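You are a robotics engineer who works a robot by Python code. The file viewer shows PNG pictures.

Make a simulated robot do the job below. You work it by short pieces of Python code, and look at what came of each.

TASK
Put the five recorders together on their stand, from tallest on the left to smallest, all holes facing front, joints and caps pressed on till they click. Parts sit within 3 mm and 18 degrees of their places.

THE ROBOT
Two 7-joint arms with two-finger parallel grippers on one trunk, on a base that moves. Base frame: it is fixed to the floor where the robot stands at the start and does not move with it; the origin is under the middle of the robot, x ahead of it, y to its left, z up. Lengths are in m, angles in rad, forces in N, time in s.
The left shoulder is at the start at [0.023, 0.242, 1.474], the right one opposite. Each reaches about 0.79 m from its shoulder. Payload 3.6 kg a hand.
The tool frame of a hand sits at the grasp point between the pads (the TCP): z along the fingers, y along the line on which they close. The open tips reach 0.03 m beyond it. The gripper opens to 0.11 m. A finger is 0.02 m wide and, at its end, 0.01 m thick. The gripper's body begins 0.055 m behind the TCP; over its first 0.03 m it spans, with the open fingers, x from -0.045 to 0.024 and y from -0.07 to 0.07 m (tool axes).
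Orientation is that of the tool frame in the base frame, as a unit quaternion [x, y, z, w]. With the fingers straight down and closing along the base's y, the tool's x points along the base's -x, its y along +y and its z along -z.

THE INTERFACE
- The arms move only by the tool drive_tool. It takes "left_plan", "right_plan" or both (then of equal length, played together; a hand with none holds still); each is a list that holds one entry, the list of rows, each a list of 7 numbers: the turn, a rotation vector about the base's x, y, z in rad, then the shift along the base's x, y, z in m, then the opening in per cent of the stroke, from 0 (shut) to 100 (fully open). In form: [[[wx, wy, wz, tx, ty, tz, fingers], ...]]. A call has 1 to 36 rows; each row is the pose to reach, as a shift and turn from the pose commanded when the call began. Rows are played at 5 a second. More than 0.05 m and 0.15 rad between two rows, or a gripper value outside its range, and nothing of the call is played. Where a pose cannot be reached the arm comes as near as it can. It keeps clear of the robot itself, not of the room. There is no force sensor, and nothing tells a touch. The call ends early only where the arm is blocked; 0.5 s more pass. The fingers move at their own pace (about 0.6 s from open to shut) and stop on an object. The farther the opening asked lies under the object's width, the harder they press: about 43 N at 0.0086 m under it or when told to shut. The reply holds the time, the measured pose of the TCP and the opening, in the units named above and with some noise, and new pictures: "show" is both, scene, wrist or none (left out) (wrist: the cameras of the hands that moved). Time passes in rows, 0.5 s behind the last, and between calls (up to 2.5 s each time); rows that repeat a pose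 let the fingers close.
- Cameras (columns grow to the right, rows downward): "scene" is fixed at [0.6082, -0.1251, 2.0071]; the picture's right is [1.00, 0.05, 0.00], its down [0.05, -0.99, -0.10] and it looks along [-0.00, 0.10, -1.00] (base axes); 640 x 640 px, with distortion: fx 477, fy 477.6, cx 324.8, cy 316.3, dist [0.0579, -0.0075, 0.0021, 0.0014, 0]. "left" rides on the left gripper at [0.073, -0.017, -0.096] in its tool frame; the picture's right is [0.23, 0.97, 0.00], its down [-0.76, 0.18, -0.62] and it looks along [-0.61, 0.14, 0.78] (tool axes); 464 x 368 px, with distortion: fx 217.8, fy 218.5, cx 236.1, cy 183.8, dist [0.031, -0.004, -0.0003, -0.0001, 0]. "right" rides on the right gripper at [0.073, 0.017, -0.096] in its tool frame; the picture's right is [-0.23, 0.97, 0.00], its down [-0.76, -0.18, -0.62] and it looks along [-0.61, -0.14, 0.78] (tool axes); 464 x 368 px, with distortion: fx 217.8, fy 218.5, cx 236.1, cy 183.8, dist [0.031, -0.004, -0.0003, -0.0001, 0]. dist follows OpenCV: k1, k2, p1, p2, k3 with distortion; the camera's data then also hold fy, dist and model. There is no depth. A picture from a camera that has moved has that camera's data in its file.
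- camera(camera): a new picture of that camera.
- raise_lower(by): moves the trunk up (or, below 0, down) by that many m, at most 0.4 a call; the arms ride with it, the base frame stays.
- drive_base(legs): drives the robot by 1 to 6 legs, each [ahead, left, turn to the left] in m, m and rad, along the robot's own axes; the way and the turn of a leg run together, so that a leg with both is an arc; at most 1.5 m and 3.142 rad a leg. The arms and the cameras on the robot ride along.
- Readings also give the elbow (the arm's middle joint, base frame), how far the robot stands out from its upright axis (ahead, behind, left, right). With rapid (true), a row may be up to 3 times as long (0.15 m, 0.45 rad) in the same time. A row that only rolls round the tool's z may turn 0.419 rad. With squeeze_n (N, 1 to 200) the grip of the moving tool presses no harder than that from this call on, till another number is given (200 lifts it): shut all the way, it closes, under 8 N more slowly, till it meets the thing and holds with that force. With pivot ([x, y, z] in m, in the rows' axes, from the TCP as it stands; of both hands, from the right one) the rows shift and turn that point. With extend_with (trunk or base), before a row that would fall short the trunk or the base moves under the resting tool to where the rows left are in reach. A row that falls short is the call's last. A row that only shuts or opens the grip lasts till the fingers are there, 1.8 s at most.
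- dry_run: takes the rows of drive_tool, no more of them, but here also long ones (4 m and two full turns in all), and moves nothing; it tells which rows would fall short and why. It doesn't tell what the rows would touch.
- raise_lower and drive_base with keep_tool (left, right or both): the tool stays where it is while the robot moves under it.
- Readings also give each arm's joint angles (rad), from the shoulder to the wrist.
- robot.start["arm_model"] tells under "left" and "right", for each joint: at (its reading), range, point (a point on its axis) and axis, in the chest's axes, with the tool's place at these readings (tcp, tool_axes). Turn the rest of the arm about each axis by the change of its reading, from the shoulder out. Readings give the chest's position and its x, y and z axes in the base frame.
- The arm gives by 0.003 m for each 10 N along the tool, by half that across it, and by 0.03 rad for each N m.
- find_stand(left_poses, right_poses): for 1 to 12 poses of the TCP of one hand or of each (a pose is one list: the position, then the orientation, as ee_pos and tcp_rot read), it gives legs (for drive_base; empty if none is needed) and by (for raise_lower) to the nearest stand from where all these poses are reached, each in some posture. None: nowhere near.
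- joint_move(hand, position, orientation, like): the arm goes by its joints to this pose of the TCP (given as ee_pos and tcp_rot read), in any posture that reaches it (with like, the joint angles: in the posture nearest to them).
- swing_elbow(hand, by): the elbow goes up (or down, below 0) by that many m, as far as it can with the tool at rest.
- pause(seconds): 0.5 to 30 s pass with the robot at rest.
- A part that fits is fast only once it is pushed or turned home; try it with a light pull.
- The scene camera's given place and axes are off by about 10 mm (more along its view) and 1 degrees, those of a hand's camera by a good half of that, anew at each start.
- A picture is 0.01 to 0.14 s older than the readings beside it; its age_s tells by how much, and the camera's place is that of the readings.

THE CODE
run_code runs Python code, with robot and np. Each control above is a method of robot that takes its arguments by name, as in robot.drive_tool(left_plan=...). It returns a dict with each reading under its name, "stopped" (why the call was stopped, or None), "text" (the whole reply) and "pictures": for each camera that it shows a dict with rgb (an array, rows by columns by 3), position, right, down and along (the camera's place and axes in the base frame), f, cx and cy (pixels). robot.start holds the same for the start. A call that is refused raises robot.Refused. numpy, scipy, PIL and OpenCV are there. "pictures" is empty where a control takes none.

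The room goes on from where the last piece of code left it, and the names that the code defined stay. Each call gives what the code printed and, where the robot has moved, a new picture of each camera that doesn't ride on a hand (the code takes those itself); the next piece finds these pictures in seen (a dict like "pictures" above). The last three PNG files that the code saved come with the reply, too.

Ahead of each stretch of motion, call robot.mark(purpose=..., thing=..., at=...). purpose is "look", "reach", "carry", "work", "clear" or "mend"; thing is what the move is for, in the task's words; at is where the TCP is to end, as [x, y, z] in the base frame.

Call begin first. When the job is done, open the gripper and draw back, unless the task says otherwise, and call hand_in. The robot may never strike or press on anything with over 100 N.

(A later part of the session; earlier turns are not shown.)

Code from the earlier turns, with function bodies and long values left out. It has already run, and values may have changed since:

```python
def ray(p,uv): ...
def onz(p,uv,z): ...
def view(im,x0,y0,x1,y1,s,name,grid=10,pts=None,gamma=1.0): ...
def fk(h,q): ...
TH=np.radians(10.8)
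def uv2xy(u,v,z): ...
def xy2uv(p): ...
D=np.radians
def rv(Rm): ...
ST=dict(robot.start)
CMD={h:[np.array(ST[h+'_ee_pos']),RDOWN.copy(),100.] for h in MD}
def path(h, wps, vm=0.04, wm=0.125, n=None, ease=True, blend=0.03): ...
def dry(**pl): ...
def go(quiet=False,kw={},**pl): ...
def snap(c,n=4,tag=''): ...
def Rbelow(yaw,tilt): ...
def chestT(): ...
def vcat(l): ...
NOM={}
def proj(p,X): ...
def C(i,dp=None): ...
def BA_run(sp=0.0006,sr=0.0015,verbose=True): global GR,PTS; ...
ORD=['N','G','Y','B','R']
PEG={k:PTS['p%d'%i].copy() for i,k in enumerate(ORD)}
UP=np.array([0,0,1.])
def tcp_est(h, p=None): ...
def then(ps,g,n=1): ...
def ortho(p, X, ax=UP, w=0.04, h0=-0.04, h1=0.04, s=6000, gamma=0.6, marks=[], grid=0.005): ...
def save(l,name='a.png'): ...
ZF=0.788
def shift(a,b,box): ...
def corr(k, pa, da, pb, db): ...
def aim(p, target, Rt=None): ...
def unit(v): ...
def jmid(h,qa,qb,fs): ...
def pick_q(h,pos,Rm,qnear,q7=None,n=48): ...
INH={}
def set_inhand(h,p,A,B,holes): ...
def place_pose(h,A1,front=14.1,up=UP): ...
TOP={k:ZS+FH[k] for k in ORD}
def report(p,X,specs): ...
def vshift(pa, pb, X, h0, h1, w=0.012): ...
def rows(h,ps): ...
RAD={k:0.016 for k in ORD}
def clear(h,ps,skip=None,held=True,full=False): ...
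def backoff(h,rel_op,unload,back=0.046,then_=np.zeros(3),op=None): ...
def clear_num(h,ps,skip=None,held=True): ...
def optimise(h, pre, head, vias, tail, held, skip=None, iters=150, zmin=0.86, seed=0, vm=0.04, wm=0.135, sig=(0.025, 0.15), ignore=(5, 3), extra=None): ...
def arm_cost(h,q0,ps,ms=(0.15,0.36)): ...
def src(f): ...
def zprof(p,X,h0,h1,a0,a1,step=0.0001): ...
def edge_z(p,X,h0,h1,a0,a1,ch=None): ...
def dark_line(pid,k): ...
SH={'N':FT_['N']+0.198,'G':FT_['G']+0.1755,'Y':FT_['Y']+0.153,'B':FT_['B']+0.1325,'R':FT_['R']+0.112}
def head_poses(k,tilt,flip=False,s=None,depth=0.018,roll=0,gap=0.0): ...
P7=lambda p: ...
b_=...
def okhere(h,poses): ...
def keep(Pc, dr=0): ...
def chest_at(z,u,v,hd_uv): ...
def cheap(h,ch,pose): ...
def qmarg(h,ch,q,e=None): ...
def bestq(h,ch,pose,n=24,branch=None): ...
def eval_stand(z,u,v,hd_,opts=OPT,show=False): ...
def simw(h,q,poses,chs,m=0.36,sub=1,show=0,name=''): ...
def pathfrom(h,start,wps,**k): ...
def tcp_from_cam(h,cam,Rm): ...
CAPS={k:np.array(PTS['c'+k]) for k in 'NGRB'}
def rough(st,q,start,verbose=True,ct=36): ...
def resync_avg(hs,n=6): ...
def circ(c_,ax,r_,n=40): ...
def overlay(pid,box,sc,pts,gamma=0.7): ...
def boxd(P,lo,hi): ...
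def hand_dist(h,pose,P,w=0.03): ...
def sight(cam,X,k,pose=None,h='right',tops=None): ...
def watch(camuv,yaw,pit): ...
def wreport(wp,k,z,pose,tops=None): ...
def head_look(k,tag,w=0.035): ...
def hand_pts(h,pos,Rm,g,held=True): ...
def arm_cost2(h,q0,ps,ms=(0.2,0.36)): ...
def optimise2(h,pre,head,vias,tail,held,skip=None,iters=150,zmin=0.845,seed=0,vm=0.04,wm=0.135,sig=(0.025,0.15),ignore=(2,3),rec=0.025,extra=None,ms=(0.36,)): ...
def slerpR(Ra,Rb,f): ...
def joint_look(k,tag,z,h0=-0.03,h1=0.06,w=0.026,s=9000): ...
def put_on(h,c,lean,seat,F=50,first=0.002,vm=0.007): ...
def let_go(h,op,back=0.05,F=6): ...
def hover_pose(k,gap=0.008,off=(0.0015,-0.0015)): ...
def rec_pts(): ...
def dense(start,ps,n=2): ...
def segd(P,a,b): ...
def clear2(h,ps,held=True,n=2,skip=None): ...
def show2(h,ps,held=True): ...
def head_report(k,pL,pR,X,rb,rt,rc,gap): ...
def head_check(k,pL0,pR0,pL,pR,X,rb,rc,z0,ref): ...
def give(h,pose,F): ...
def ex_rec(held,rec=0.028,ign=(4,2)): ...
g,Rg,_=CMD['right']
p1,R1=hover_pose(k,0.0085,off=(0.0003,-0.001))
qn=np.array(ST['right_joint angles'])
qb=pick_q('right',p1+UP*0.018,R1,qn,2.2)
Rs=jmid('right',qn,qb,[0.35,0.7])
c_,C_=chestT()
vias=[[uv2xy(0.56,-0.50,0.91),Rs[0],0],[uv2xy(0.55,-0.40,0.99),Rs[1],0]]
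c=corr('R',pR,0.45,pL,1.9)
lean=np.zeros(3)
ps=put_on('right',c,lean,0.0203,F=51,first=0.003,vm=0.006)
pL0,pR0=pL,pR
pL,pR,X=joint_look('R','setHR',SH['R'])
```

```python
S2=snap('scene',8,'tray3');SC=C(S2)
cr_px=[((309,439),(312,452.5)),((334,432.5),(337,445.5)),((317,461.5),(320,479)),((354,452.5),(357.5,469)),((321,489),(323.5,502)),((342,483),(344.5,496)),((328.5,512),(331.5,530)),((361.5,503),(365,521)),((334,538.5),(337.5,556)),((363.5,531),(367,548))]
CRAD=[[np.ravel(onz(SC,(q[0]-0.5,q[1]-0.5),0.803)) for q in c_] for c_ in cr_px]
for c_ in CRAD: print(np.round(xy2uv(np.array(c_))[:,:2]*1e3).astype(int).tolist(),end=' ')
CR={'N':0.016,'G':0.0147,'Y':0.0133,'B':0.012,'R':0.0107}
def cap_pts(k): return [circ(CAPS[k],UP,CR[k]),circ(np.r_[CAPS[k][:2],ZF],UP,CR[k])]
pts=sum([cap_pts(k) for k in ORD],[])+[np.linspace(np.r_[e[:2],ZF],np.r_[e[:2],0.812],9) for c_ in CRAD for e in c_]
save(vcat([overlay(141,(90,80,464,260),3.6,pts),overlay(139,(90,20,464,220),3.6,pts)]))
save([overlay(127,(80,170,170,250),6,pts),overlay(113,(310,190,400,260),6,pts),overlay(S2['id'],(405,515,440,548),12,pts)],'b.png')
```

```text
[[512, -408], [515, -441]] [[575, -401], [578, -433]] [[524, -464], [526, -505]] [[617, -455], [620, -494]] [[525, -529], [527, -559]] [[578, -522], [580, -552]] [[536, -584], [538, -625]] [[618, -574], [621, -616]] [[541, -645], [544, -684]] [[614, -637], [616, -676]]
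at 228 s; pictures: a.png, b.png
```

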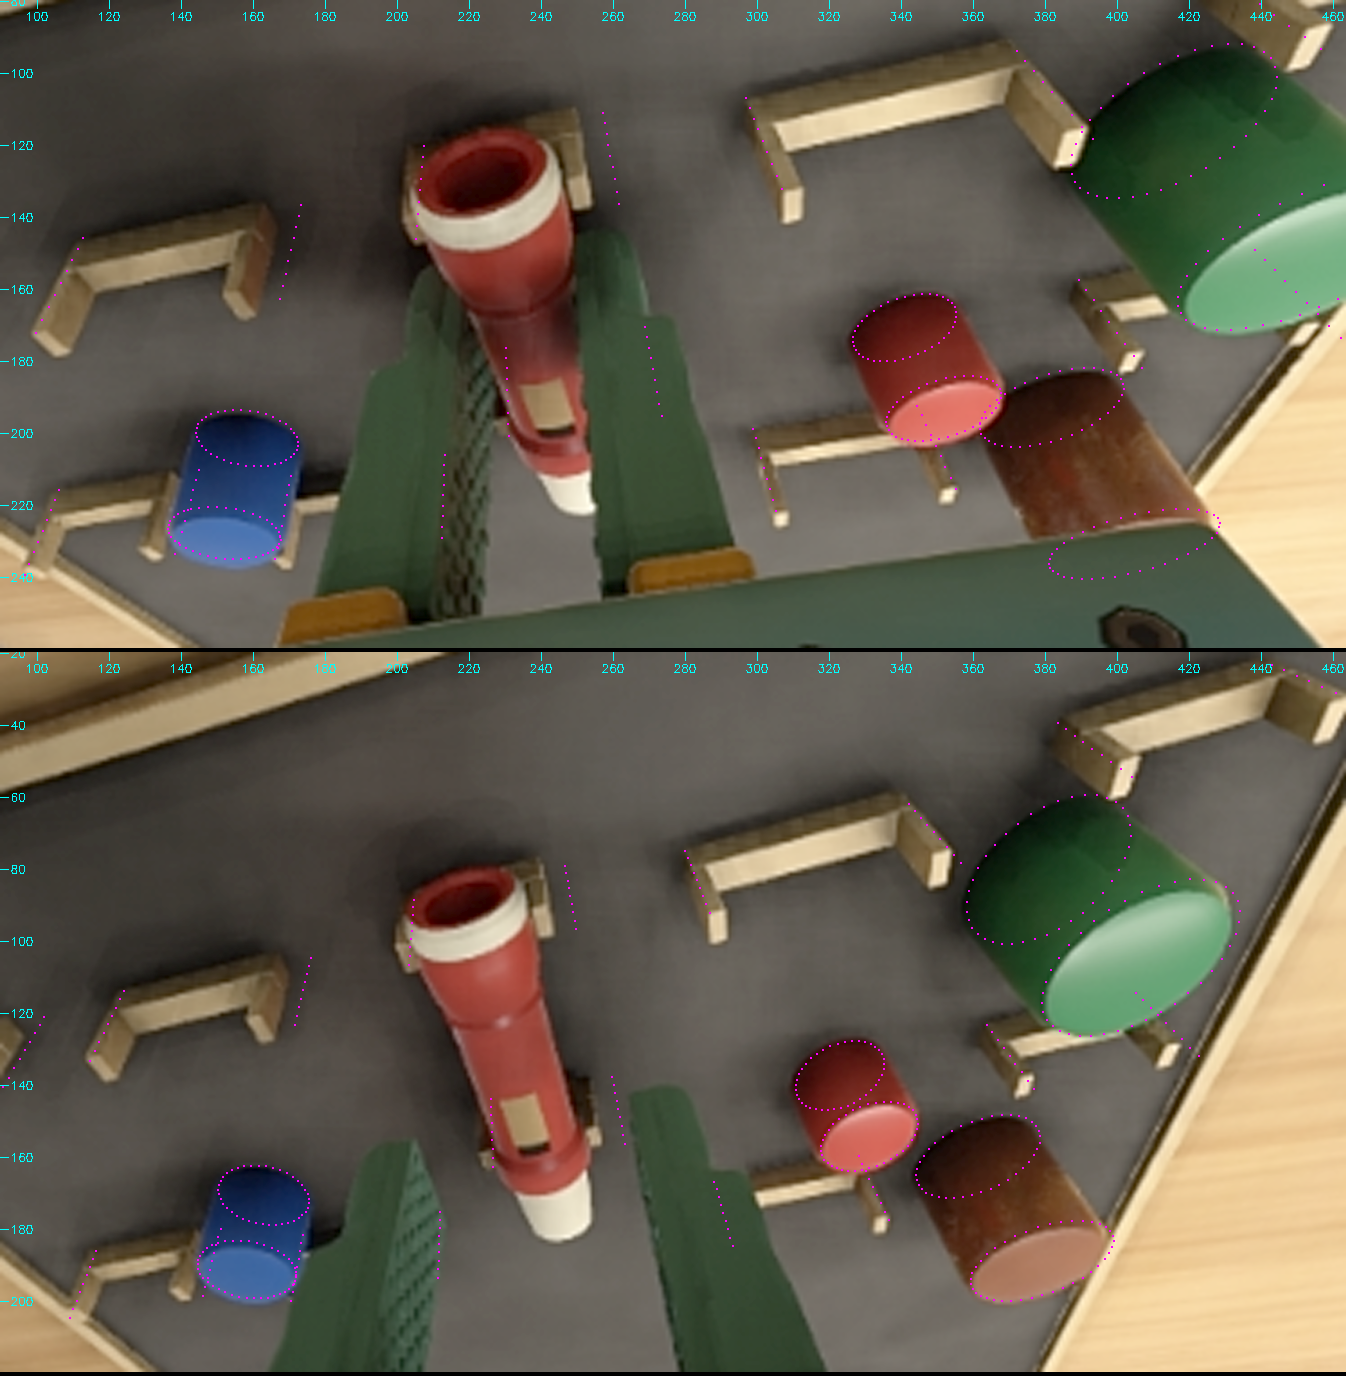

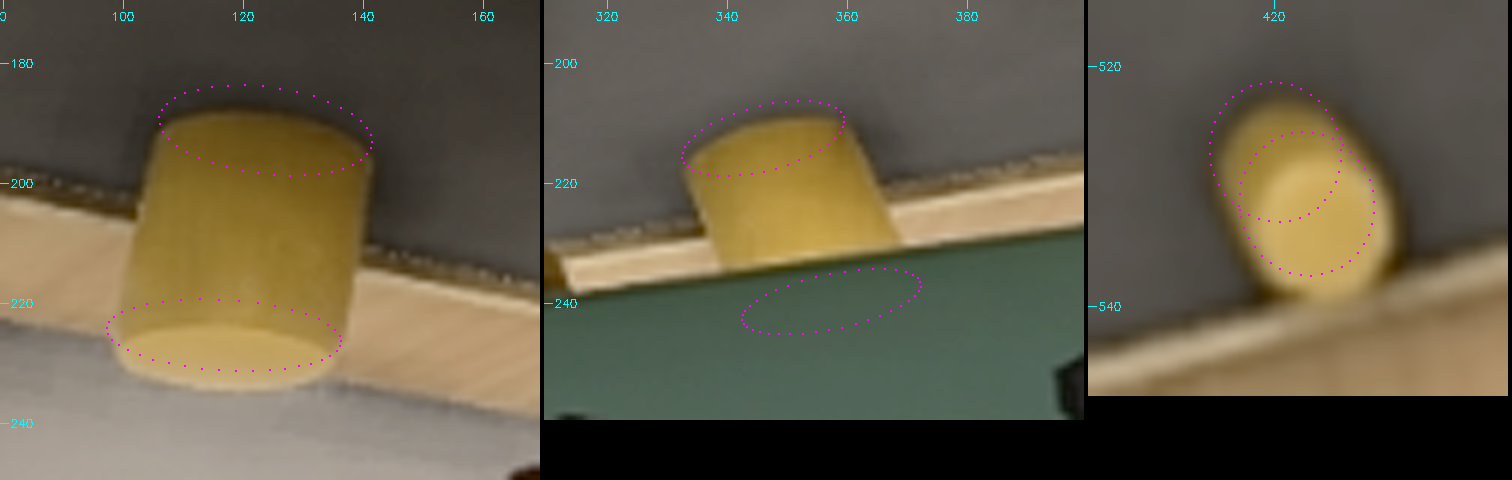

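```python
CAPS['Y']=np.array([0.862+0.003,-0.50-0.0042,0.818])
CRuv=[(513.5,-411,-441),(576.5,-404,-433),(525,-467,-505),(618.5,-457,-494),(526,-532,-559),(579,-525,-552),(537,-587,-625),(619.5,-577,-616),(542.5,-648,-684),(615,-640,-676)]
def tray_pts(caps):
    P=[];T=[]
    for i,(u,v0,v1) in enumerate(CRuv):
        for du in (-3,3):
            for v in np.linspace(v0,v1,9): P.append([u+du+(v-(v0+v1)/2)*-0.06,v,798]);T.append('bar%d'%(i+1))
            for v in (v0,v0-3,v1+3,v1):
                for z in (803,808,812): P.append([u+du+(v-(v0+v1)/2)*-0.06,v,z]);T.append('post%d'%(i+1))
    P=[uv2xy(*(np.array(p)*1e-3)) for p in P]
    for k in caps:
        for z in np.linspace(0.797,CAPS[k][2],5):
            for p in circ(np.r_[CAPS[k][:2],z],UP,CR[k],16): P.append(p);T.append('cap'+k)
    for a_,b_ in (('RFL','RFR'),('RFR','RBR'),('RBL','RFL')):
        for p in np.linspace(PTS[a_],PTS[b_],60): P.append(np.r_[p[:2],0.793]);T.append('rim')
    return np.array(P),np.array(T)
def hand_dist2(h,pose,P,w):
    L=(P-pose[0])@pose[1];cy=NOM[h][0][1];L[:,1]=L[:,1];La=L.copy();La[:,1]=np.abs(L[:,1])
    d=[boxd(L,(-0.045,-0.06,-0.088),(0.024,0.06,-0.055)),boxd(La,(-0.01,w/2,0.004),(0.01,w/2+0.010,0.03)),boxd(La,(-0.011,w/2,-0.055),(0.011,w/2+0.018,0.004)),boxd(L,(0.05,cy-0.025,-0.131),(0.098,cy+0.025,-0.084))]
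    return np.min(d,axis=0)
ZE={'R':0.7968,'B':0.7985,'Y':0.80,'G':0.803,'N':0.806}
def cap_grasp(k,hdg,tau=30,e=0.001):
    Rg=Rbelow(TH+D(hdg),D(tau));E=np.r_[CAPS[k][:2],ZE[k]]+e*np.array([np.cos(TH+D(hdg)),np.sin(TH+D(hdg)),0]);return E-Rg[:,2]*0.03,Rg
for k,rest in (('R','BYGN'),('R',''),('B','YGN'),('Y','GN'),('G','N'),('G','RN'),('N',''),('N','RG')):
    P,T=tray_pts(rest);line=[]
    for hdg in (-45,-30,-20,-10,0,10,20,30,45,60,75,90,110):
        pose=cap_grasp(k,hdg);d=np.minimum(hand_dist2('right',pose,P,2*CR[k]+0.010),hand_dist2('right',pose,P,2*CR[k]))
        m_=bestq('right',chestT(),pose,n=18)[0]
        line.append('%d:%.0f%s(%.0f)'%(hdg,d.min()*1e3,T[d.argmin()][0]+T[d.argmin()][-1],m_*1e3))
    print(k,rest,' '.join(line))
```

```text
R BYGN -45:4p4(131) -30:2p2(136) -20:2p2(126) -10:3p2(117) 0:4cG(107) 10:0cG(99) 20:0cG(92) 30:3cG(99) 45:5b4(120) 60:3b4(133) 75:2b4(127) 90:1p4(142) 110:0b4(136)
R  -45:4p4(131) -30:2p2(136) -20:2p2(126) -10:3p2(117) 0:6p2(107) 10:7b2(99) 20:7p2(92) 30:6p2(99) 45:5b4(120) 60:3b4(133) 75:2b4(127) 90:1p4(142) 110:0b4(136)
B YGN -45:0b8(131) -30:0p8(130) -20:1p8(122) -10:2p0(112) 0:0p0(106) 10:0p0(117) 20:0b0(134) 30:0b0(135) 45:0b0(143) 60:0p0(115) 75:0p8(84) 90:0p8(51) 110:0b8(5)
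Y GN -45:11rm(78) -30:8rm(87) -20:6rm(86) -10:4rm(80) 0:3rm(68) 10:2rm(50) 20:2rm(23) 30:3rm(-19) 45:2rm(-1000) 60:5rm(-1000) 75:10rm(-1000) 90:16rm(-1000) 110:13rm(-1000)
G N -45:0p1(110) -30:2p1(114) -20:4p1(115) -10:7p1(118) 0:5p3(115) 10:5p3(107) 20:2p1(100) 30:0p1(94) 45:1b1(86) 60:0b1(98) 75:0p1(120) 90:0p1(133) 110:0p1(133)
G RN -45:0p1(110) -30:2p1(114) -20:4p1(115) -10:7p1(118) 0:5p3(115) 10:5p3(107) 20:2p1(100) 30:0p1(94) 45:1b1(86) 60:0b1(98) 75:0p1(120) 90:0p1(133) 110:0p1(133)
N  -45:9p4(145) -30:5p4(148) -20:4p4(129) -10:5p4(133) 0:5p4(134) 10:3p4(125) 20:3p4(116) 30:7p4(109) 45:12p2(122) 60:14p2(129) 75:11p2(133) 90:13p2(140) 110:14p2(123)
N RG -45:9p4(145) -30:5p4(148) -20:4p4(129) -10:5p4(133) 0:5p4(134) 10:3p4(125) 20:3p4(116) 30:7p4(109) 45:12p2(122) 60:14p2(129) 75:11p2(133) 90:13p2(140) 110:13cR(123)
at 228 s; pictures: none, as the robot has not moved
```

```python
HOME[0][2]-=0.0006
pre,a=let_go('right',29);INH_last=INH['right'];INH['right']=None
TOP['R']=SH['R']+0.0875;RAD['R']=0.0112
WT={'N':SH['N']+0.1155,'G':SH['G']+0.1035,'Y':SH['Y']+0.092,'B':SH['B']+0.0795,'R':SH['R']+0.066}   # top of the wood, where the cap's rim seats
BK={'N':0.036,'G':0.032,'Y':0.028,'B':0.0245,'R':0.0215}
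for k in ORD: TOP[k]=WT[k]+BK[k]
def cap_place(k,hdg,gap=0.0,tau=30,e=0.001):
    Rg=Rbelow(TH+D(hdg),D(tau));E=np.r_[PEG[k][:2],WT[k]+gap+ZE[k]-ZF]+e*np.array([np.cos(TH+D(hdg)),np.sin(TH+D(hdg)),0]);return E-Rg[:,2]*0.03,Rg
for k in ORD: print(k,' '.join('%d:%.0f%s'%(h_,(lambda b:b[0])(b_:=bestq('right',chestT(),cap_place(k,h_,0.03),n=24))*1e3,b_[2]) for h_ in (0,20,40,60,80,100)))
wC=watch((0.362,0.165,1.165),-25,-10)
for k in ORD: wreport(wC,k,WT[k]+0.02,cap_place(k,45,0.04))
psL=path('left',[wC]);Q,_=simw('left',ST['left_joint angles'],psL,chestT(),name='L')
g,Rg=cap_grasp('N',55);qn=np.array(ST['right_joint angles']);qb=pick_q('right',g+UP*0.04,Rg,qn,0.0);print(qb)
Rs=jmid('right',qn,qb,[0.35,0.7])
vias=[[uv2xy(0.54,-0.40,0.97),Rs[0],33],[uv2xy(0.60,-0.45,0.91),Rs[1],38]]
ps=optimise2('right',pre,[a],vias,[(g+UP*0.04,Rg,40)],False,iters=200,ignore=(2,3),rec=0.02,extra=ex_rec(False,0.028,(6,1)),wm=0.14,ms=(0.15,0.36))
show2('right',ps,False);Q,_=simw('right',ST['right_joint angles'],ps,chestT(),show=4);print('low',np.round(clear_num('right',ps,held=False)[:,0],3))
```

```text
N 0:105j 20:190j 40:194fold 60:186fold 80:202fold 100:206sing
G 0:36j 20:127fold 40:102fold 60:101fold 80:121fold 100:161fold
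Y 0:21j 20:47fold 40:30fold 60:36fold 80:63fold 100:105fold
B 0:13j 20:-13fold 40:-21fold 60:-7fold 80:27fold 100:72fold
R 0:-31fold 20:-1000None 40:-1000None 60:-22fold 80:17fold 100:64fold
N range 0.24 dir -40 el 9 px [[288, 84], [303, 33], [347, -111]] sight (np.float64(0.067), np.float64(0.035)) hands 0.129 rec 0.074
G range 0.28 dir -50 el -1 px [[317, 131], [331, 96], [367, 5]] sight (np.float64(0.023), np.float64(0.031)) hands 0.135 rec 0.074
Y range 0.34 dir -57 el -8 px [[336, 161], [348, 134], [379, 69]] sight (np.float64(0.018), np.float64(0.027)) hands 0.176 rec 0.074
B range 0.41 dir -62 el -12 px [[350, 181], [362, 159], [389, 108]] sight (np.float64(0.015), np.float64(0.024)) hands 0.235 rec 0.074
R range 0.48 dir -65 el -15 px [[361, 197], [371, 179], [395, 138]] sight (np.float64(0.013), np.float64(0.022)) hands 0.291 rec 0.074
L j 0.176 fold 0.244 reach 0.175 keep 0.193 wall 0.145 tab 0.277 sing 0.037 err 0.000 q [ 0.53  0.6  -0.81  1.68 -0.54  0.45 -2.04] elb [-0.01  0.18  1.09]
[-0.4122  0.5324  0.427   1.7885  1.304  -1.2786 -0.285 ]
cost 3.90 -> 0.86
   m0.15 j 0.071 fold 0.074 reach 0.234 keep 0.046 wall 0.028 tab 0.141 sing 0.114 err 0.000 dq 0.27 q [-0.52  0.78  0.26  1.79  1.31 -0.99 -0.19]
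   m0.36 j 0.071 fold 0.074 reach 0.234 keep 0.046 wall 0.028 tab 0.141 sing 0.114 err 0.000 dq 0.27 q [-0.52  0.78  0.26  1.79  1.31 -0.99 -0.19]
  vias [[0.559, -0.542, 0.936], [0.628, -0.451, 0.899]]
R-11 R-6 R3 R3 R8 R18 R19 R40 R72 R88 R103 R126 R147 R146 R124 R106 R98 R98 R101 R105 R107 R109 R112
forearm min 0.109
    0 [-0.43  0.03 -0.21  1.85 -1.8  -1.05  2.29] elb [ 0.17 -0.49  1.03]
    4 [-0.53  0.   -0.26  1.86 -1.85 -1.14  2.35] elb [ 0.14 -0.5   1.04]
    8 [-0.72 -0.04  0.09  2.14 -1.3  -0.76  1.53] elb [ 0.1  -0.53  1.08]
   12 [-0.71  0.14  0.36  2.17 -0.4  -1.04  0.8 ] elb [ 0.14 -0.57  1.08]
   16 [-0.39  0.35  0.33  2.03  0.44 -1.38  0.53] elb [ 0.26 -0.57  1.05]
   20 [-0.52  0.69  0.3   1.87  1.08 -1.05  0.04] elb [ 0.3  -0.64  1.11]
   22 [-0.52  0.78  0.26  1.79  1.31 -0.99 -0.19] elb [ 0.33 -0.65  1.12]
low [0.862 0.862 0.862 0.858 0.853 0.856 0.861 0.863 0.866 0.87  0.875 0.881 0.886 0.888 0.877 0.867 0.859 0.855 0.851 0.848 0.845 0.842 0.841]
at 228 s; pictures: none, as the robot has not moved
```

```python
for k,tau in (('Y',22),('B',15),('B',10),('R',15),('R',10)):
    print(k,tau,' '.join('%d:%.0f%s'%(h_,(b_:=bestq('right',chestT(),cap_place(k,h_,0.04,tau=tau),n=24))[0]*1e3,b_[2]) for h_ in (0,20,40,60,80)))
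for k,rest,tau in (('B','R',15),('B','R',10),('R','',15),('Y','BR',22)):
  for e in (0.001,-0.002):
    P,T=tray_pts(rest);line=[]
    for hdg in (-40,-30,-20,-15,-10,-5,0,10,20,30):
        pose=cap_grasp(k,hdg,tau,e);d=np.minimum(hand_dist2('right',pose,P,2*CR[k]+0.009),hand_dist2('right',pose,P,2*CR[k]))
        line.append('%d:%.0f%s(%.0f)'%(hdg,d.min()*1e3,T[d.argmin()][0]+T[d.argmin()][-1],bestq('right',chestT(),pose,n=18)[0]*1e3))
    print(k,tau,e,' '.join(line))
wC=watch((0.358,0.17,1.19),-28,-16)
for k in ORD: wreport(wC,k,WT[k]+0.02,cap_place(k,35,0.04))
psL=path('left',[wC]);Q,_=simw('left',ST['left_joint angles'],psL,chestT(),name='L')
g,Rg=cap_grasp('N',42);qb=pick_q('right',g+UP*0.04,Rg,qn,0.0);print(qb)
Rs=jmid('right',qn,qb,[0.35,0.7])
vias=[[uv2xy(0.53,-0.46,0.96),Rs[0],33],[uv2xy(0.61,-0.45,0.90),Rs[1],38]]
ps=optimise2('right',pre,[a],vias,[(g+UP*0.04,Rg,40)],False,iters=200,ignore=(2,3),rec=0.02,extra=ex_rec(False,0.028,(6,1)),wm=0.14,ms=(0.15,0.36),zmin=0.85)
show2('right',ps,False);Q,_=simw('right',ST['right_joint angles'],ps,chestT(),show=4);print('low',np.round(clear_num('right',ps,held=False)[:,0],3))
```

```text
Y 22 0:88j 20:80fold 40:68fold 60:72fold 80:91fold
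B 15 0:60fold 20:47fold 40:43fold 60:50fold 80:66fold
B 10 0:79fold 20:70fold 40:68fold 60:72fold 80:82fold
R 15 0:13fold 20:5fold 40:6fold 60:17fold 80:36fold
R 10 0:33fold 20:27fold 40:28fold 60:35fold 80:48fold
B 15 0.001 -40:0b8(124) -30:0p8(124) -20:1p8(125) -15:2b8(126) -10:1p0(127) -5:0p0(128) 0:0p0(129) 10:0p0(131) 20:0p0(133) 30:0b0(137)
B 15 -0.002 -40:0p8(121) -30:1b8(122) -20:2b8(125) -15:3b8(126) -10:3b8(126) -5:2p0(127) 0:1p0(128) 10:0p0(130) 20:0p0(133) 30:0b0(137)
B 10 0.001 -40:0p8(129) -30:0p8(131) -20:1p8(134) -15:1b8(134) -10:1p0(134) -5:0p0(134) 0:0p0(134) 10:0p0(135) 20:0p0(136) 30:0b0(139)
B 10 -0.002 -40:0p8(127) -30:1b8(129) -20:2b8(133) -15:2b8(133) -10:3b8(133) -5:2p0(133) 0:0p0(133) 10:0p0(134) 20:0p0(135) 30:0b0(138)
R 15 0.001 -40:5b4(134) -30:8b4(129) -20:5p2(124) -15:4p2(121) -10:5p2(119) -5:6p2(116) 0:7b2(114) 10:8b2(109) 20:7b2(107) 30:6b4(113)
R 15 -0.002 -40:8b4(135) -30:6p2(130) -20:3p2(124) -15:4p2(121) -10:5p2(119) -5:6p2(116) 0:7b2(113) 10:8b2(108) 20:7p2(106) 30:7b2(112)
Y 22 0.001 -40:10rm(58) -30:9rm(62) -20:7rm(61) -15:6rm(59) -10:5rm(56) -5:4rm(52) 0:4rm(46) 10:3rm(30) 20:4rm(8) 30:4rm(-29)
Y 22 -0.002 -40:11rm(62) -30:10rm(66) -20:8rm(65) -15:7rm(63) -10:6rm(60) -5:5rm(56) 0:4rm(50) 10:4rm(35) 20:4rm(12) 30:3rm(-24)
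N range 0.24 dir -40 el 3 px [[263, 132], [273, 92], [299, -9]] sight (np.float64(0.068), np.float64(0.033)) hands 0.100 rec 0.077
G range 0.29 dir -50 el -6 px [[292, 168], [302, 138], [325, 67]] sight (np.float64(0.023), np.float64(0.026)) hands 0.119 rec 0.077
Y range 0.36 dir -57 el -12 px [[312, 192], [321, 168], [342, 113]] sight (np.float64(0.018), np.float64(0.021)) hands 0.171 rec 0.077
B range 0.42 dir -61 el -15 px [[328, 208], [336, 188], [354, 144]] sight (np.float64(0.015), np.float64(0.02)) hands 0.221 rec 0.077
R range 0.50 dir -65 el -18 px [[339, 222], [346, 205], [363, 167]] sight (np.float64(0.013), np.float64(0.018)) hands 0.279 rec 0.077
L j 0.172 fold 0.239 reach 0.174 keep 0.192 wall 0.147 tab 0.272 sing 0.060 err 0.000 q [ 0.53  0.58 -0.76  1.7  -0.52  0.54 -2.07] elb [-0.    0.18  1.09]
[-0.4363  0.4899  0.4058  1.863   1.1076 -1.2211 -0.0006]
cost 1.36 -> 0.76
   m0.15 j 0.049 fold 0.040 reach 0.246 keep 0.044 wall 0.033 tab 0.129 sing 0.118 err 0.000 dq 0.27 q [-0.48  0.59  0.34  1.86  1.1  -1.13  0.06]
   m0.36 j 0.056 fold 0.040 reach 0.246 keep 0.044 wall 0.027 tab 0.130 sing 0.122 err 0.000 dq 0.26 q [-0.49  0.61  0.33  1.86  1.1  -1.1   0.08]
  vias [[0.511, -0.469, 0.945], [0.619, -0.412, 0.955]]
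R-11 R-6 R3 R3 R9 R22 R24 R38 R63 R92 R103 R111 R83 R56 R48 R50 R58 R67 R79 R88 R96 R102
forearm min 0.065
    0 [-0.43  0.03 -0.21  1.85 -1.8  -1.05  2.29] elb [ 0.17 -0.49  1.03]
    4 [-0.53  0.   -0.27  1.86 -1.85 -1.14  2.35] elb [ 0.14 -0.5   1.04]
    8 [-0.76 -0.08  0.03  2.19 -1.27 -0.79  1.5 ] elb [ 0.09 -0.52  1.09]
   12 [-0.58  0.02  0.22  2.27 -0.37 -1.17  0.81] elb [ 0.14 -0.52  1.05]
   16 [-0.38  0.2   0.32  2.14  0.26 -1.34  0.51] elb [ 0.23 -0.53  1.03]
   20 [-0.49  0.58  0.34  1.9   1.02 -1.12  0.14] elb [ 0.29 -0.62  1.09]
   21 [-0.49  0.61  0.33  1.86  1.1  -1.1   0.08] elb [ 0.29 -0.63  1.09]
low [0.862 0.862 0.862 0.858 0.853 0.858 0.865 0.868 0.873 0.879 0.886 0.893 0.902 0.911 0.913 0.901 0.889 0.876 0.865 0.854 0.845 0.841]
at 228 s; pictures: none, as the robot has not moved
```

```python
wC[2]=20
psL=[list(CMD['left'])]*2+path('left',[wC],n=12);psL+=[psL[-1]]*(len(ps)-3-len(psL))
clear('left',psL,held=False)
r=dry(right=ps,left=[list(CMD['left'])]*3+psL)
def cap_look(k,tag):
    p=snap('right',6,tag);print('pic',p['id'],(tcp_est('right',p)[0]-CMD['right'][0])*1e3)
    pts=cap_pts(k);uv=proj(C(p),CAPS[k]-UP*0.012)[0].astype(int)
    save([view(p['rgb'],60,0,420,270,2,None,grid=20,gamma=0.7),overlay(p['id'],(uv[0]-50,max(0,uv[1]-55),uv[0]+50,max(0,uv[1]-55)+110),6,pts)]);return p
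if 'every row is in reach' in r['text']:
    robot.mark(purpose='clear',thing='red head joint',at=a[0].tolist())
    r=go(right=ps[:2])
    robot.mark(purpose='reach',thing='brown cap',at=g.tolist())
    r=go(right=ps[3:],left=psL)
    pR=cap_look('N','preCN');pL=snap('left',6,'watchCaps')
    save([view(pL['rgb'],200,0,464,300,2.2,None,grid=40,gamma=0.7)]+[ortho(C(pL),np.r_[PEG[k][:2],WT[k]],w=0.02,h0=-0.03,h1=0.045,s=4400,gamma=0.8) for k in ORD],'b.png')
```

```text
rows 19 low z [0.905, 0.905, 0.911, 0.923, 0.935, 0.947, 0.96, 0.972, 0.984, 0.997, 1.009, 1.022, 1.032, 1.036, 1.036, 1.036, 1.036, 1.036, 1.036] 
  recorders mm [68, 68, 69, 68, 67, 67, 68, 68, 70, 71, 73, 76, 78, 79, 79, 79, 79, 79, 79] 
  wall 0.199@13 other hand 0.217@0 umax 0.49
dry: every row is in reach
right pos [ 0.5772 -0.1604  0.9843] err mm [0.1 1.6 0.1] rot err [-0.001  0.    -0.002] w 0.0323 
   q [-0.428, 0.024, -0.218, 1.85, -1.801, -1.056, 2.286] elbow uv [ 0.173 -0.485  1.028]
t 229.2 base [0.1371, -0.2252, 0.828] chest [0.1488, -0.2086, 1.3202]
right pos [ 0.6826 -0.3072  0.8707] err mm [-1.5  0.3 -1.3] rot err [ 0.003 -0.001 -0.002] w 0.0439 
   q [-0.504, 0.625, 0.318, 1.869, 1.089, -1.077, 0.093] elbow uv [ 0.295 -0.631  1.096]
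left pos [0.4218 0.1847 1.1477] err mm [-0.3  0.2  1.2] rot err [ 0.     0.005 -0.004] w 0.0218 
   q [0.538, 0.593, -0.764, 1.702, -0.513, 0.539, -2.072] elbow uv [-0.002  0.187  1.087]
t 233.7 base [0.1371, -0.2252, 0.828] chest [0.1495, -0.2088, 1.3204]
pic 147 [ 0.1693  0.6359 -0.9949]
at 234 s; pictures: scene, a.png, b.png
```

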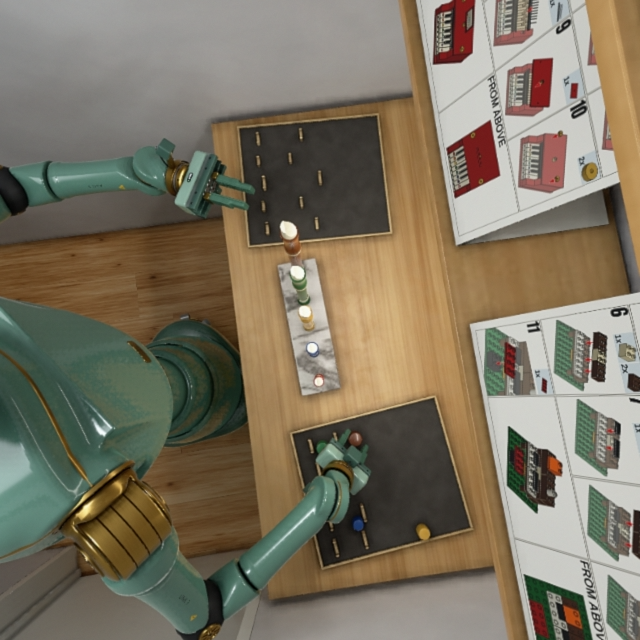

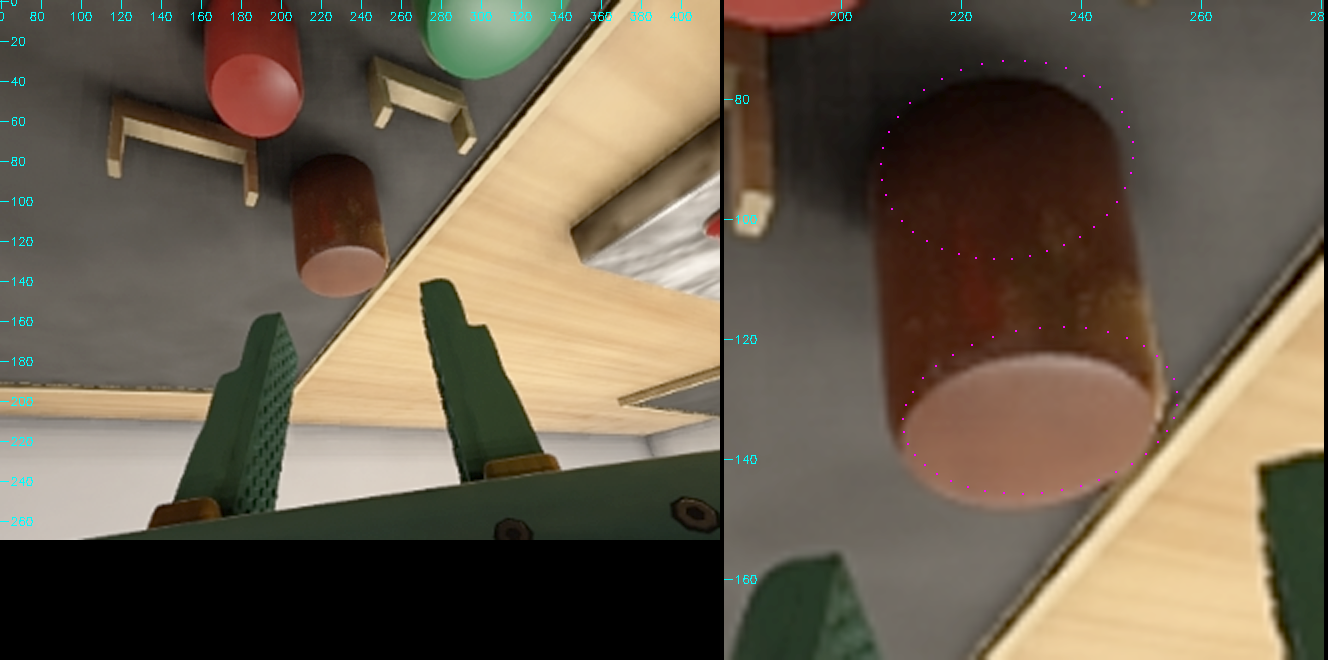

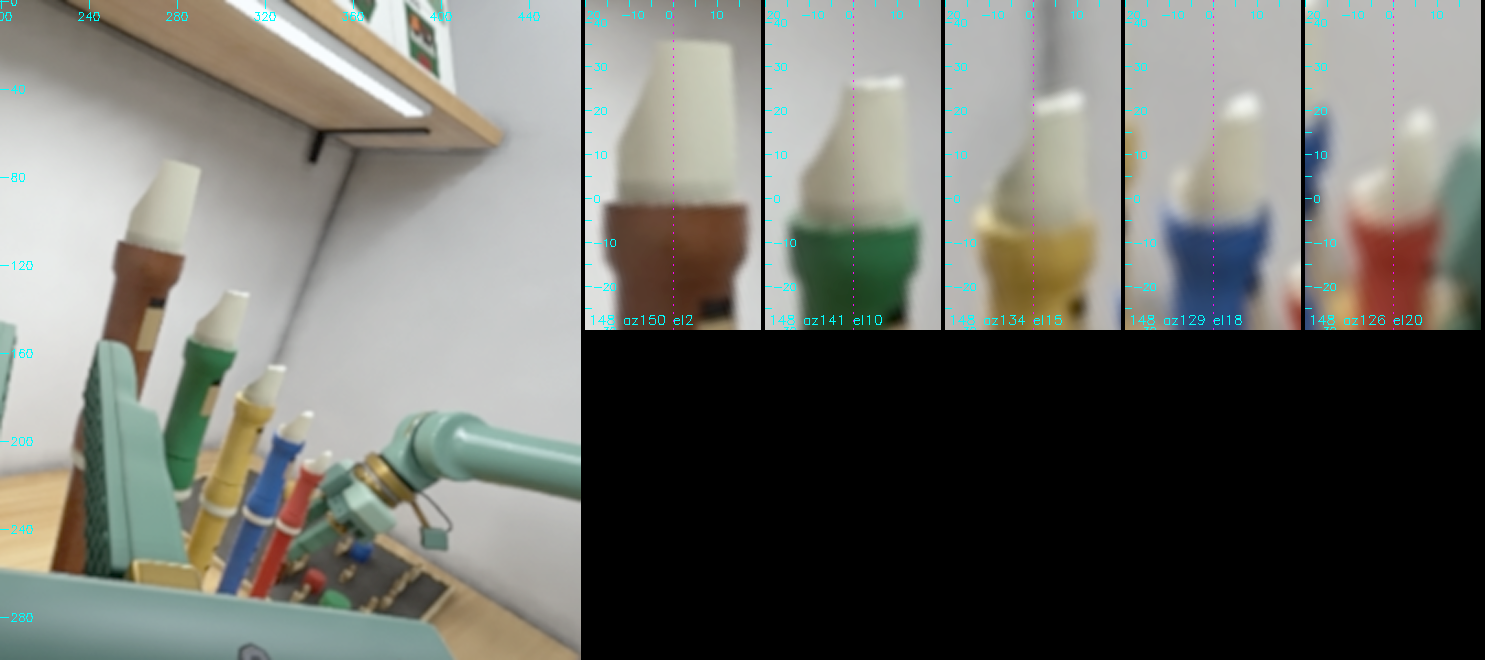

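```python
for k,d in zip(ORD,(-0.0005,-0.003,-0.003,-0.002,-0.0015)): WT[k]+=d
BK={'N':0.0365,'G':0.0315,'Y':0.0275,'B':0.0245,'R':0.0212}
for k in ORD: TOP[k]=WT[k]+BK[k]
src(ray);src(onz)
def rd(p,uv):
    x=np.ravel(onz(p,uv,p['position'][2]-1.0)) - p['position'];return x
n_=np.cross(rd(SC,(402,5)),rd(SC,(528,630)));pl=C(pL)
for uv in ((340,3),(426,63)):
    d=np.ravel(onz(pl,uv,pl['position'][2]+0.1))-pl['position'];t=(SC['position']-pl['position'])@n_/(d@n_);print('shelf',np.round(xy2uv(pl['position']+t*d),3))
new=np.ravel(onz(C(pR),(231.3,135.1),CAPS['N'][2]));print((new-CAPS['N'])*1e3);CAPS['N']=new
report(pR,np.r_[CAPS['N'][:2],ZF],[('low',12,18,16.3),('high',26,34,16.3)])
```

```text
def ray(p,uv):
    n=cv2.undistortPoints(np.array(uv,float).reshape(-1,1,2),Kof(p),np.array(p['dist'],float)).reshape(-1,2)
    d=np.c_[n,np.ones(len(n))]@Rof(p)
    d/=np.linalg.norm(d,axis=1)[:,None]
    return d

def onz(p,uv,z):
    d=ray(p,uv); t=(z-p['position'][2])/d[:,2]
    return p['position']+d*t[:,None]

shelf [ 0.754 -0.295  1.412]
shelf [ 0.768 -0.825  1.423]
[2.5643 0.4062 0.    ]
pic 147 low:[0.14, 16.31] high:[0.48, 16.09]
at 234 s; pictures: none, as the robot has not moved
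```

```python
def side(p,X): return unit(np.cross(X-C(p)['position'],UP))
CAPS['N']=CAPS['N']+side(pR,CAPS['N'])*0.0003
g,Rg=cap_grasp('N',42);tp,tR=aim(pR,g,Rg);print(tp-CMD['right'][0],np.degrees(rv(tR@CMD['right'][1].T)))
robot.mark(purpose='reach',thing='brown cap',at=tp.tolist())
r=go(right=then(path('right',[(tp,tR,40)],vm=0.02),0,1))
pR=cap_look('N','gripCN');report(pR,np.r_[CAPS['N'][:2],ZF],[('low',3,10,16.3)])
```

```text
[ 0.0019 -0.0008 -0.0393] [-0.1661  0.0429  0.0756]
right pos [ 0.6858 -0.3076  0.8323] err mm [-0.2  0.7 -0.4] rot err [-0.001 -0.002  0.005] w 0.0323 
   q [-0.447, 0.599, 0.251, 1.735, 1.058, -0.984, -0.012] elbow uv [ 0.3   -0.618  1.081]
t 235.8 base [0.1371, -0.2252, 0.828] chest [0.1495, -0.2088, 1.3204]
pic 149 [ 0.4453  0.2423 -0.1737]
pic 149 low:[0.93, 16.42]
at 236 s; pictures: scene, a.png
```

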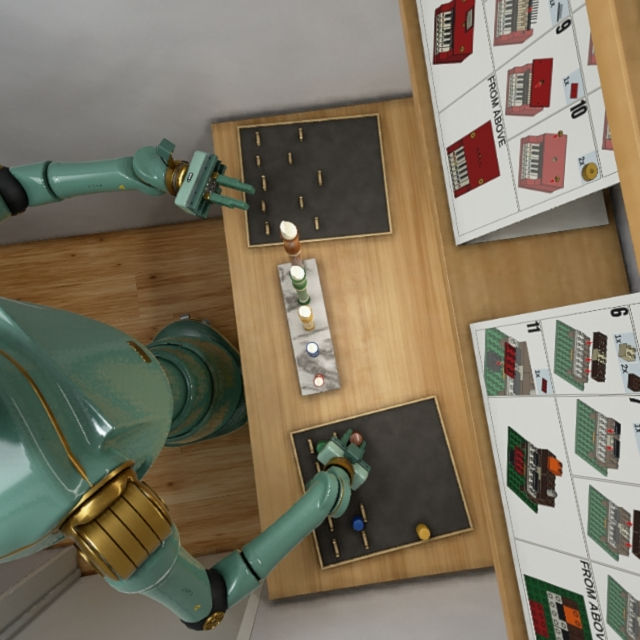

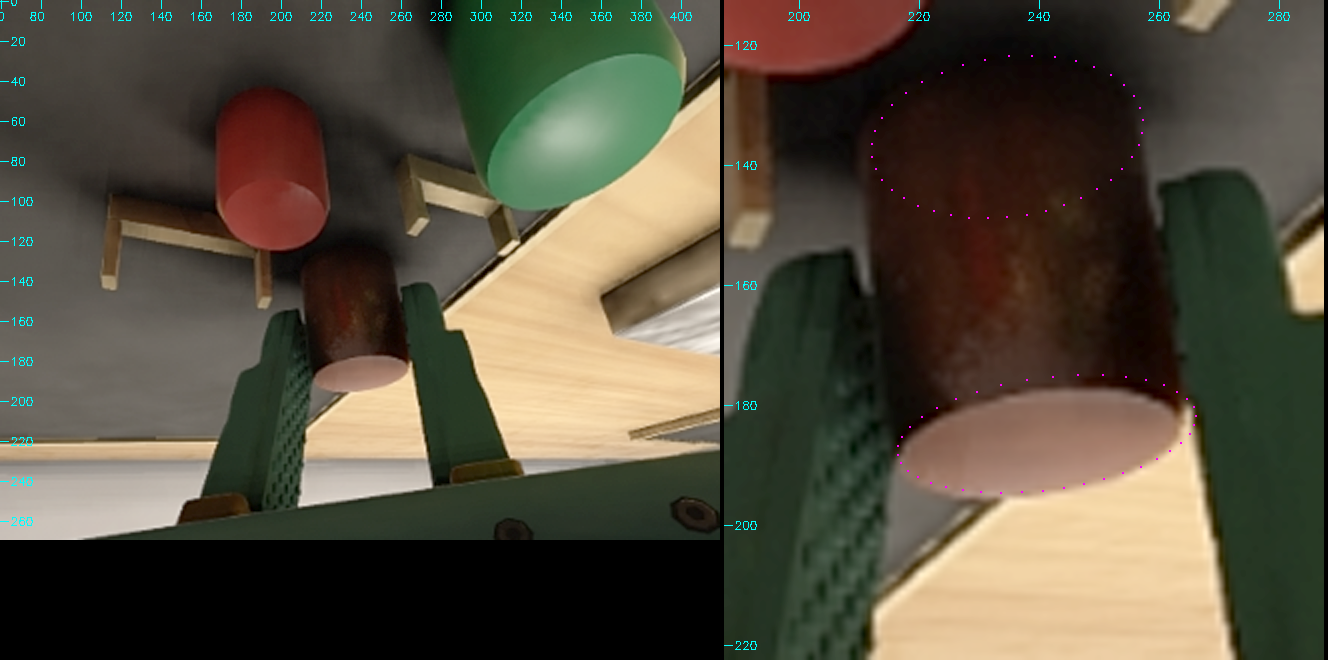

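```python
def cap_inhand(k,p,dlat,dlong=0.001):
    X=np.r_[CAPS[k][:2],ZF]+side(p,CAPS[k])*dlat*1e-3;hd_=unit(np.r_[CMD['right'][1][:2,2],0]);X=X+hd_*dlong
    set_inhand('right',p,X,X+UP*(CAPS[k][2]-ZF),-hd_);INH['right']['r']=CR[k]+0.0005
def cap_hover(k,hdg,gap=0.008):
    return place_pose('right',np.r_[PEG[k][:2],WT[k]+BK[k]+gap],front=np.degrees(TH)+hdg)
def ex_cap(held,rec=0.028,ign=(2,4)):
    f0=ex_rec(held,rec,ign)
    def f(ps):
        pen=0
        for x in ps:
            w=xy2uv(x[0]-x[1][:,2]*0.19)
            if w[2]>1.3: pen=max(pen,w[0]-0.63)
        return f0(ps)+100*pen
    return f
cap_inhand('N',pR,0.9,0.0015)
k='N';g,Rg,_=CMD['right'];p1,R1=cap_hover(k,42);print(xy2uv(p1),np.degrees(rv(R1@Rg.T)))
vias=[[uv2xy(0.61,-0.36,1.08),Rg,0],[uv2xy(0.57,-0.15,1.28),R1,0]]
ps=optimise2('right',[],[(g+UP*0.045,Rg,0)],vias,[(p1+UP*0.018,R1,0),(p1,R1,0)],True,iters=200,ignore=(2,3),rec=0.015,extra=ex_cap(True,0.028,(2,4)),ms=(0.15,0.36),sig=(0.025,0.05))
for x in ps:x[2]=0
show2('right',ps);Q,_=simw('right',ST['right_joint angles'],ps,chestT(),show=4);r=dry(right=ps)
print('hands',min(hand_dist('right',x,hand_pts('left',*CMD['left'],held=False)[0]).min() for x in ps))
```

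```text
{'A': array([ 0.0079, -0.0005,  0.0467]), 'ax': array([-0.4962, -0.0007, -0.8682]), 'holes': array([ 0.8682,  0.0082, -0.4962]), 'L': np.float64(0.03760195723271342)}
[ 0.5279 -0.0047  1.2755] [-0.0589  0.074   0.3914]
cost 56.76 -> 0.53
   m0.15 j 0.070 fold 0.033 reach 0.235 keep 0.228 wall 0.030 tab 0.200 sing 0.085 err 0.000 dq 0.23 q [ 1.49  0.34 -1.01  1.83  2.01 -2.5   2.1 ]
   m0.36 j 0.070 fold 0.033 reach 0.235 keep 0.228 wall 0.030 tab 0.200 sing 0.085 err 0.000 dq 0.23 q [ 1.49  0.34 -1.01  1.83  2.01 -2.5   2.1 ]
  vias [[0.627, -0.349, 0.992], [0.606, -0.195, 1.194]]
R105 R99 R79 R60 R43 R35 R34 R28 R34 B35 B37 Y49 Y45 G34 G27 N19 N8 N15 N8
forearm min 0.123
    0 [-0.48  0.62  0.28  1.8   1.07 -1.03  0.04] elb [ 0.3  -0.63  1.09]
    4 [-0.34  0.79  0.26  2.15  1.19 -1.47  0.56] elb [ 0.36 -0.63  1.11]
    8 [ 0.27  1.   -0.15  2.31  1.51 -1.94  1.2 ] elb [ 0.48 -0.58  1.16]
   12 [ 1.09  0.81 -0.7   2.2   1.95 -2.39  1.79] elb [ 0.56 -0.46  1.22]
   16 [ 1.5   0.42 -1.    1.89  2.06 -2.5   2.1 ] elb [ 0.57 -0.32  1.3 ]
   18 [ 1.49  0.34 -1.01  1.83  2.01 -2.5   2.1 ] elb [ 0.56 -0.3   1.29]
dry: every row is in reach
hands 0.10394374023292119
at 236 s; pictures: scene
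```

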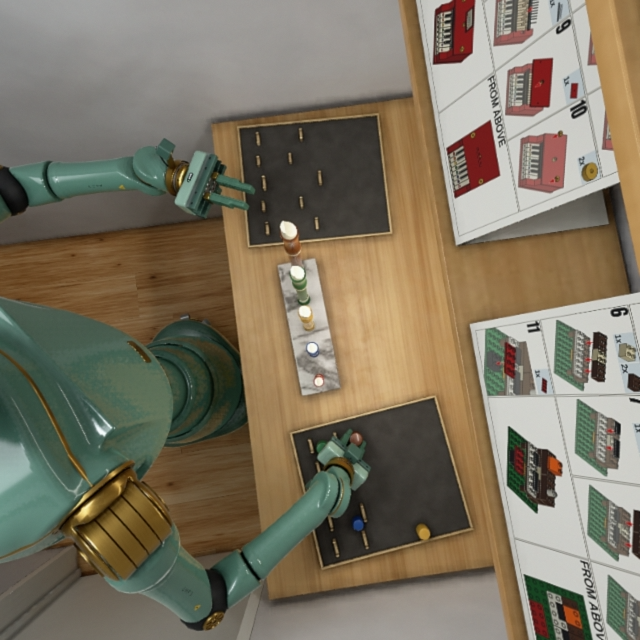

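```python
v=[list(x) for x in LASTV];v[1][0]=v[1][0]+UP*0.015
ps=path('right',[(g+UP*0.045,Rg,0)]+v+[(p1+UP*0.03,R1,0),(p1,R1,0)],vm=0.04,wm=0.135,blend=0.014)
for x in ps:x[2]=0
show2('right',ps);Q,_=simw('right',ST['right_joint angles'],ps,chestT(),name='R');r=dry(right=ps)
d,_=clear2('right',ps,True,3)
def cap_view(k,tag):
    X=np.r_[PEG[k][:2],WT[k]];pL=snap('left',6,tag);pR=snap('right',6,tag)
    print('pics L',pL['id'],'R',pR['id'],'err',(tcp_est('right',pR)[0]-CMD['right'][0])*1e3)
    save([ortho(C(p),X,w=0.03,h0=-0.03,h1=0.085,s=7500,gamma=0.7) for p in (pL,pR)]+[view(pR['rgb'],170,20,300,230,4,None,grid=20,gamma=0.7)]);return pL,pR,X
if 'every row is in reach' in r['text'] and d[:-1].min()>0.012:
    robot.mark(purpose='carry',thing='brown cap',at=p1.tolist())
    r=go(right=ps)
    pL,pR,X=cap_view('N','overCN')
    report(pL,X,[('bulge',-11,-3,16.2),('body',-35,-22,13.6),('cap',47,56,16.3)])
    report(pR,X,[('bulge',-12,-5,16.7),('body',-45,-32,14),('cap',46,54,16.7)])
```

```text
R105 R100 R81 R61 R44 R37 R36 R30 R32 B39 B39 B57 Y57 G54 G40 N39 N21 N20 N21 N8
forearm min 0.123
R j 0.071 fold 0.032 reach 0.235 keep 0.228 wall 0.030 tab 0.199 sing 0.085 err 0.000 q [ 1.5   0.34 -1.01  1.83  2.01 -2.49  2.1 ] elb [ 0.56 -0.3   1.3 ]
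dry: every row is in reach
right pos [0.5223 0.0941 1.2739] err mm [ 2.9 -0.2 -1.6] rot err [-0.003 -0.005  0.004] w 0.031 
   q [1.527, 0.365, -1.058, 1.829, 1.988, -2.412, 2.047] elbow uv [ 0.561 -0.304  1.302]
t 240.3 base [0.1371, -0.2252, 0.828] chest [0.1485, -0.2079, 1.3197]
pics L 150 R 151 err [ 2.0456  0.2347 -1.2323]
pic 150 bulge:[0.54, 16.42] body:[0.67, 13.76] cap:[0.61, 15.46]
pic 151 bulge:[-0.62, 16.88] body:[0.73, 13.49] cap:[0.92, 16.13]
at 240 s; pictures: scene, a.png
```

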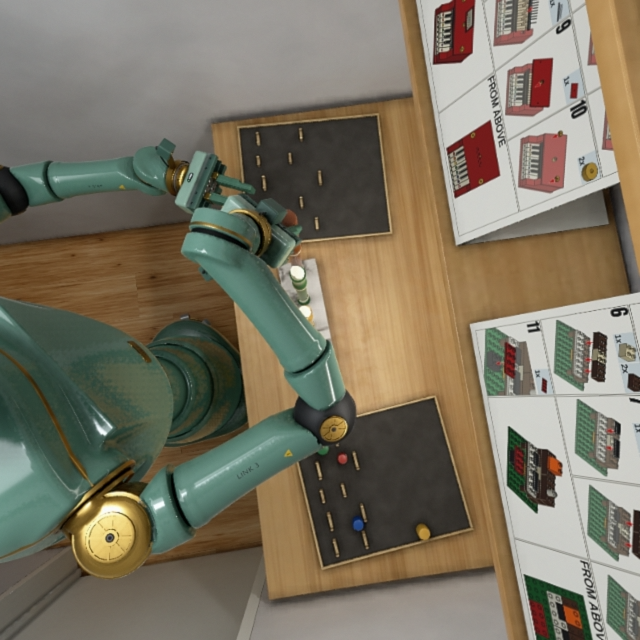

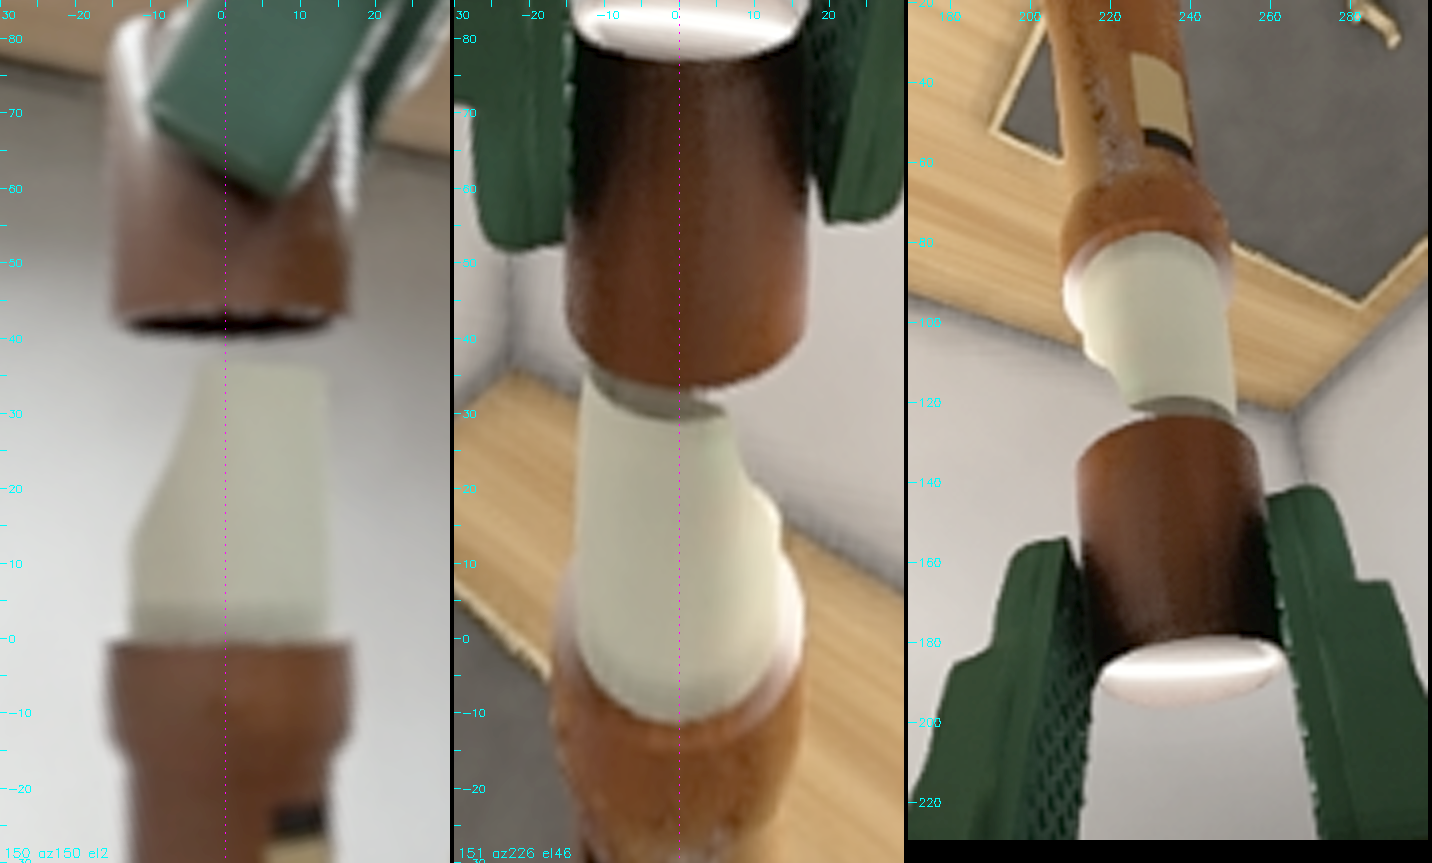

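```python
LAT=0.2
c=corr('N',pR,-1.15,pL,0.2);print(c*1e3)
ps=put_on('right',c,np.zeros(3),0.043,F=42,first=0.0025,vm=0.008);print(len(ps),(ps[-1][0]-HOME[0])*1e3,rv(ps[-1][1]@HOME[1].T))
robot.mark(purpose='work',thing='brown cap',at=HOME[0].tolist())
pL0,pR0=pL,pR
r=go(right=ps)
pL,pR,X=cap_view('N','setCN')
report(pL,X,[('bulge',-11,-3,16.2),('body',-35,-22,13.6),('cap',3,12,16.3)])
print('camera shift',[vshift(pL0['id'],pL['id'],np.r_[PEG[j][:2],WT[j]],-0.02,0.025,w=0.011) for j in 'GY'],'own',vshift(pL0['id'],pL['id'],X,-0.045,-0.008,w=0.018))
print('in hand',shift(pR0['rgb'],pR['rgb'],(222,170,258,200)))
```

```text
[-1.1724  0.4372  0.    ]
10 [  0.3252   0.4346 -11.0487] [-0.0161  0.0128  0.    ]
right pos [0.5181 0.0951 1.232 ] err mm [-0.5 -0.  10.6] rot err [ 0.023 -0.018  0.005] w 0.0309 
   q [1.41, 0.368, -1.061, 1.874, 1.847, -2.367, 2.019] elbow uv [ 0.555 -0.309  1.269]
t 242.5 base [0.1371, -0.2252, 0.828] chest [0.1471, -0.2092, 1.3192]
pics L 152 R 153 err [-0.7851  0.3102 10.9875]
pic 152 bulge:[1.3, 16.47] body:[1.28, 13.74] cap:[1.2, 15.98]
camera shift [(-0.05, 0.31), (-0.8, 0.28)] own (0.71, -0.29)
in hand (array([ 2.1255, -1.0845]), 0.9674497807007508)
at 243 s; pictures: scene, a.png
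```

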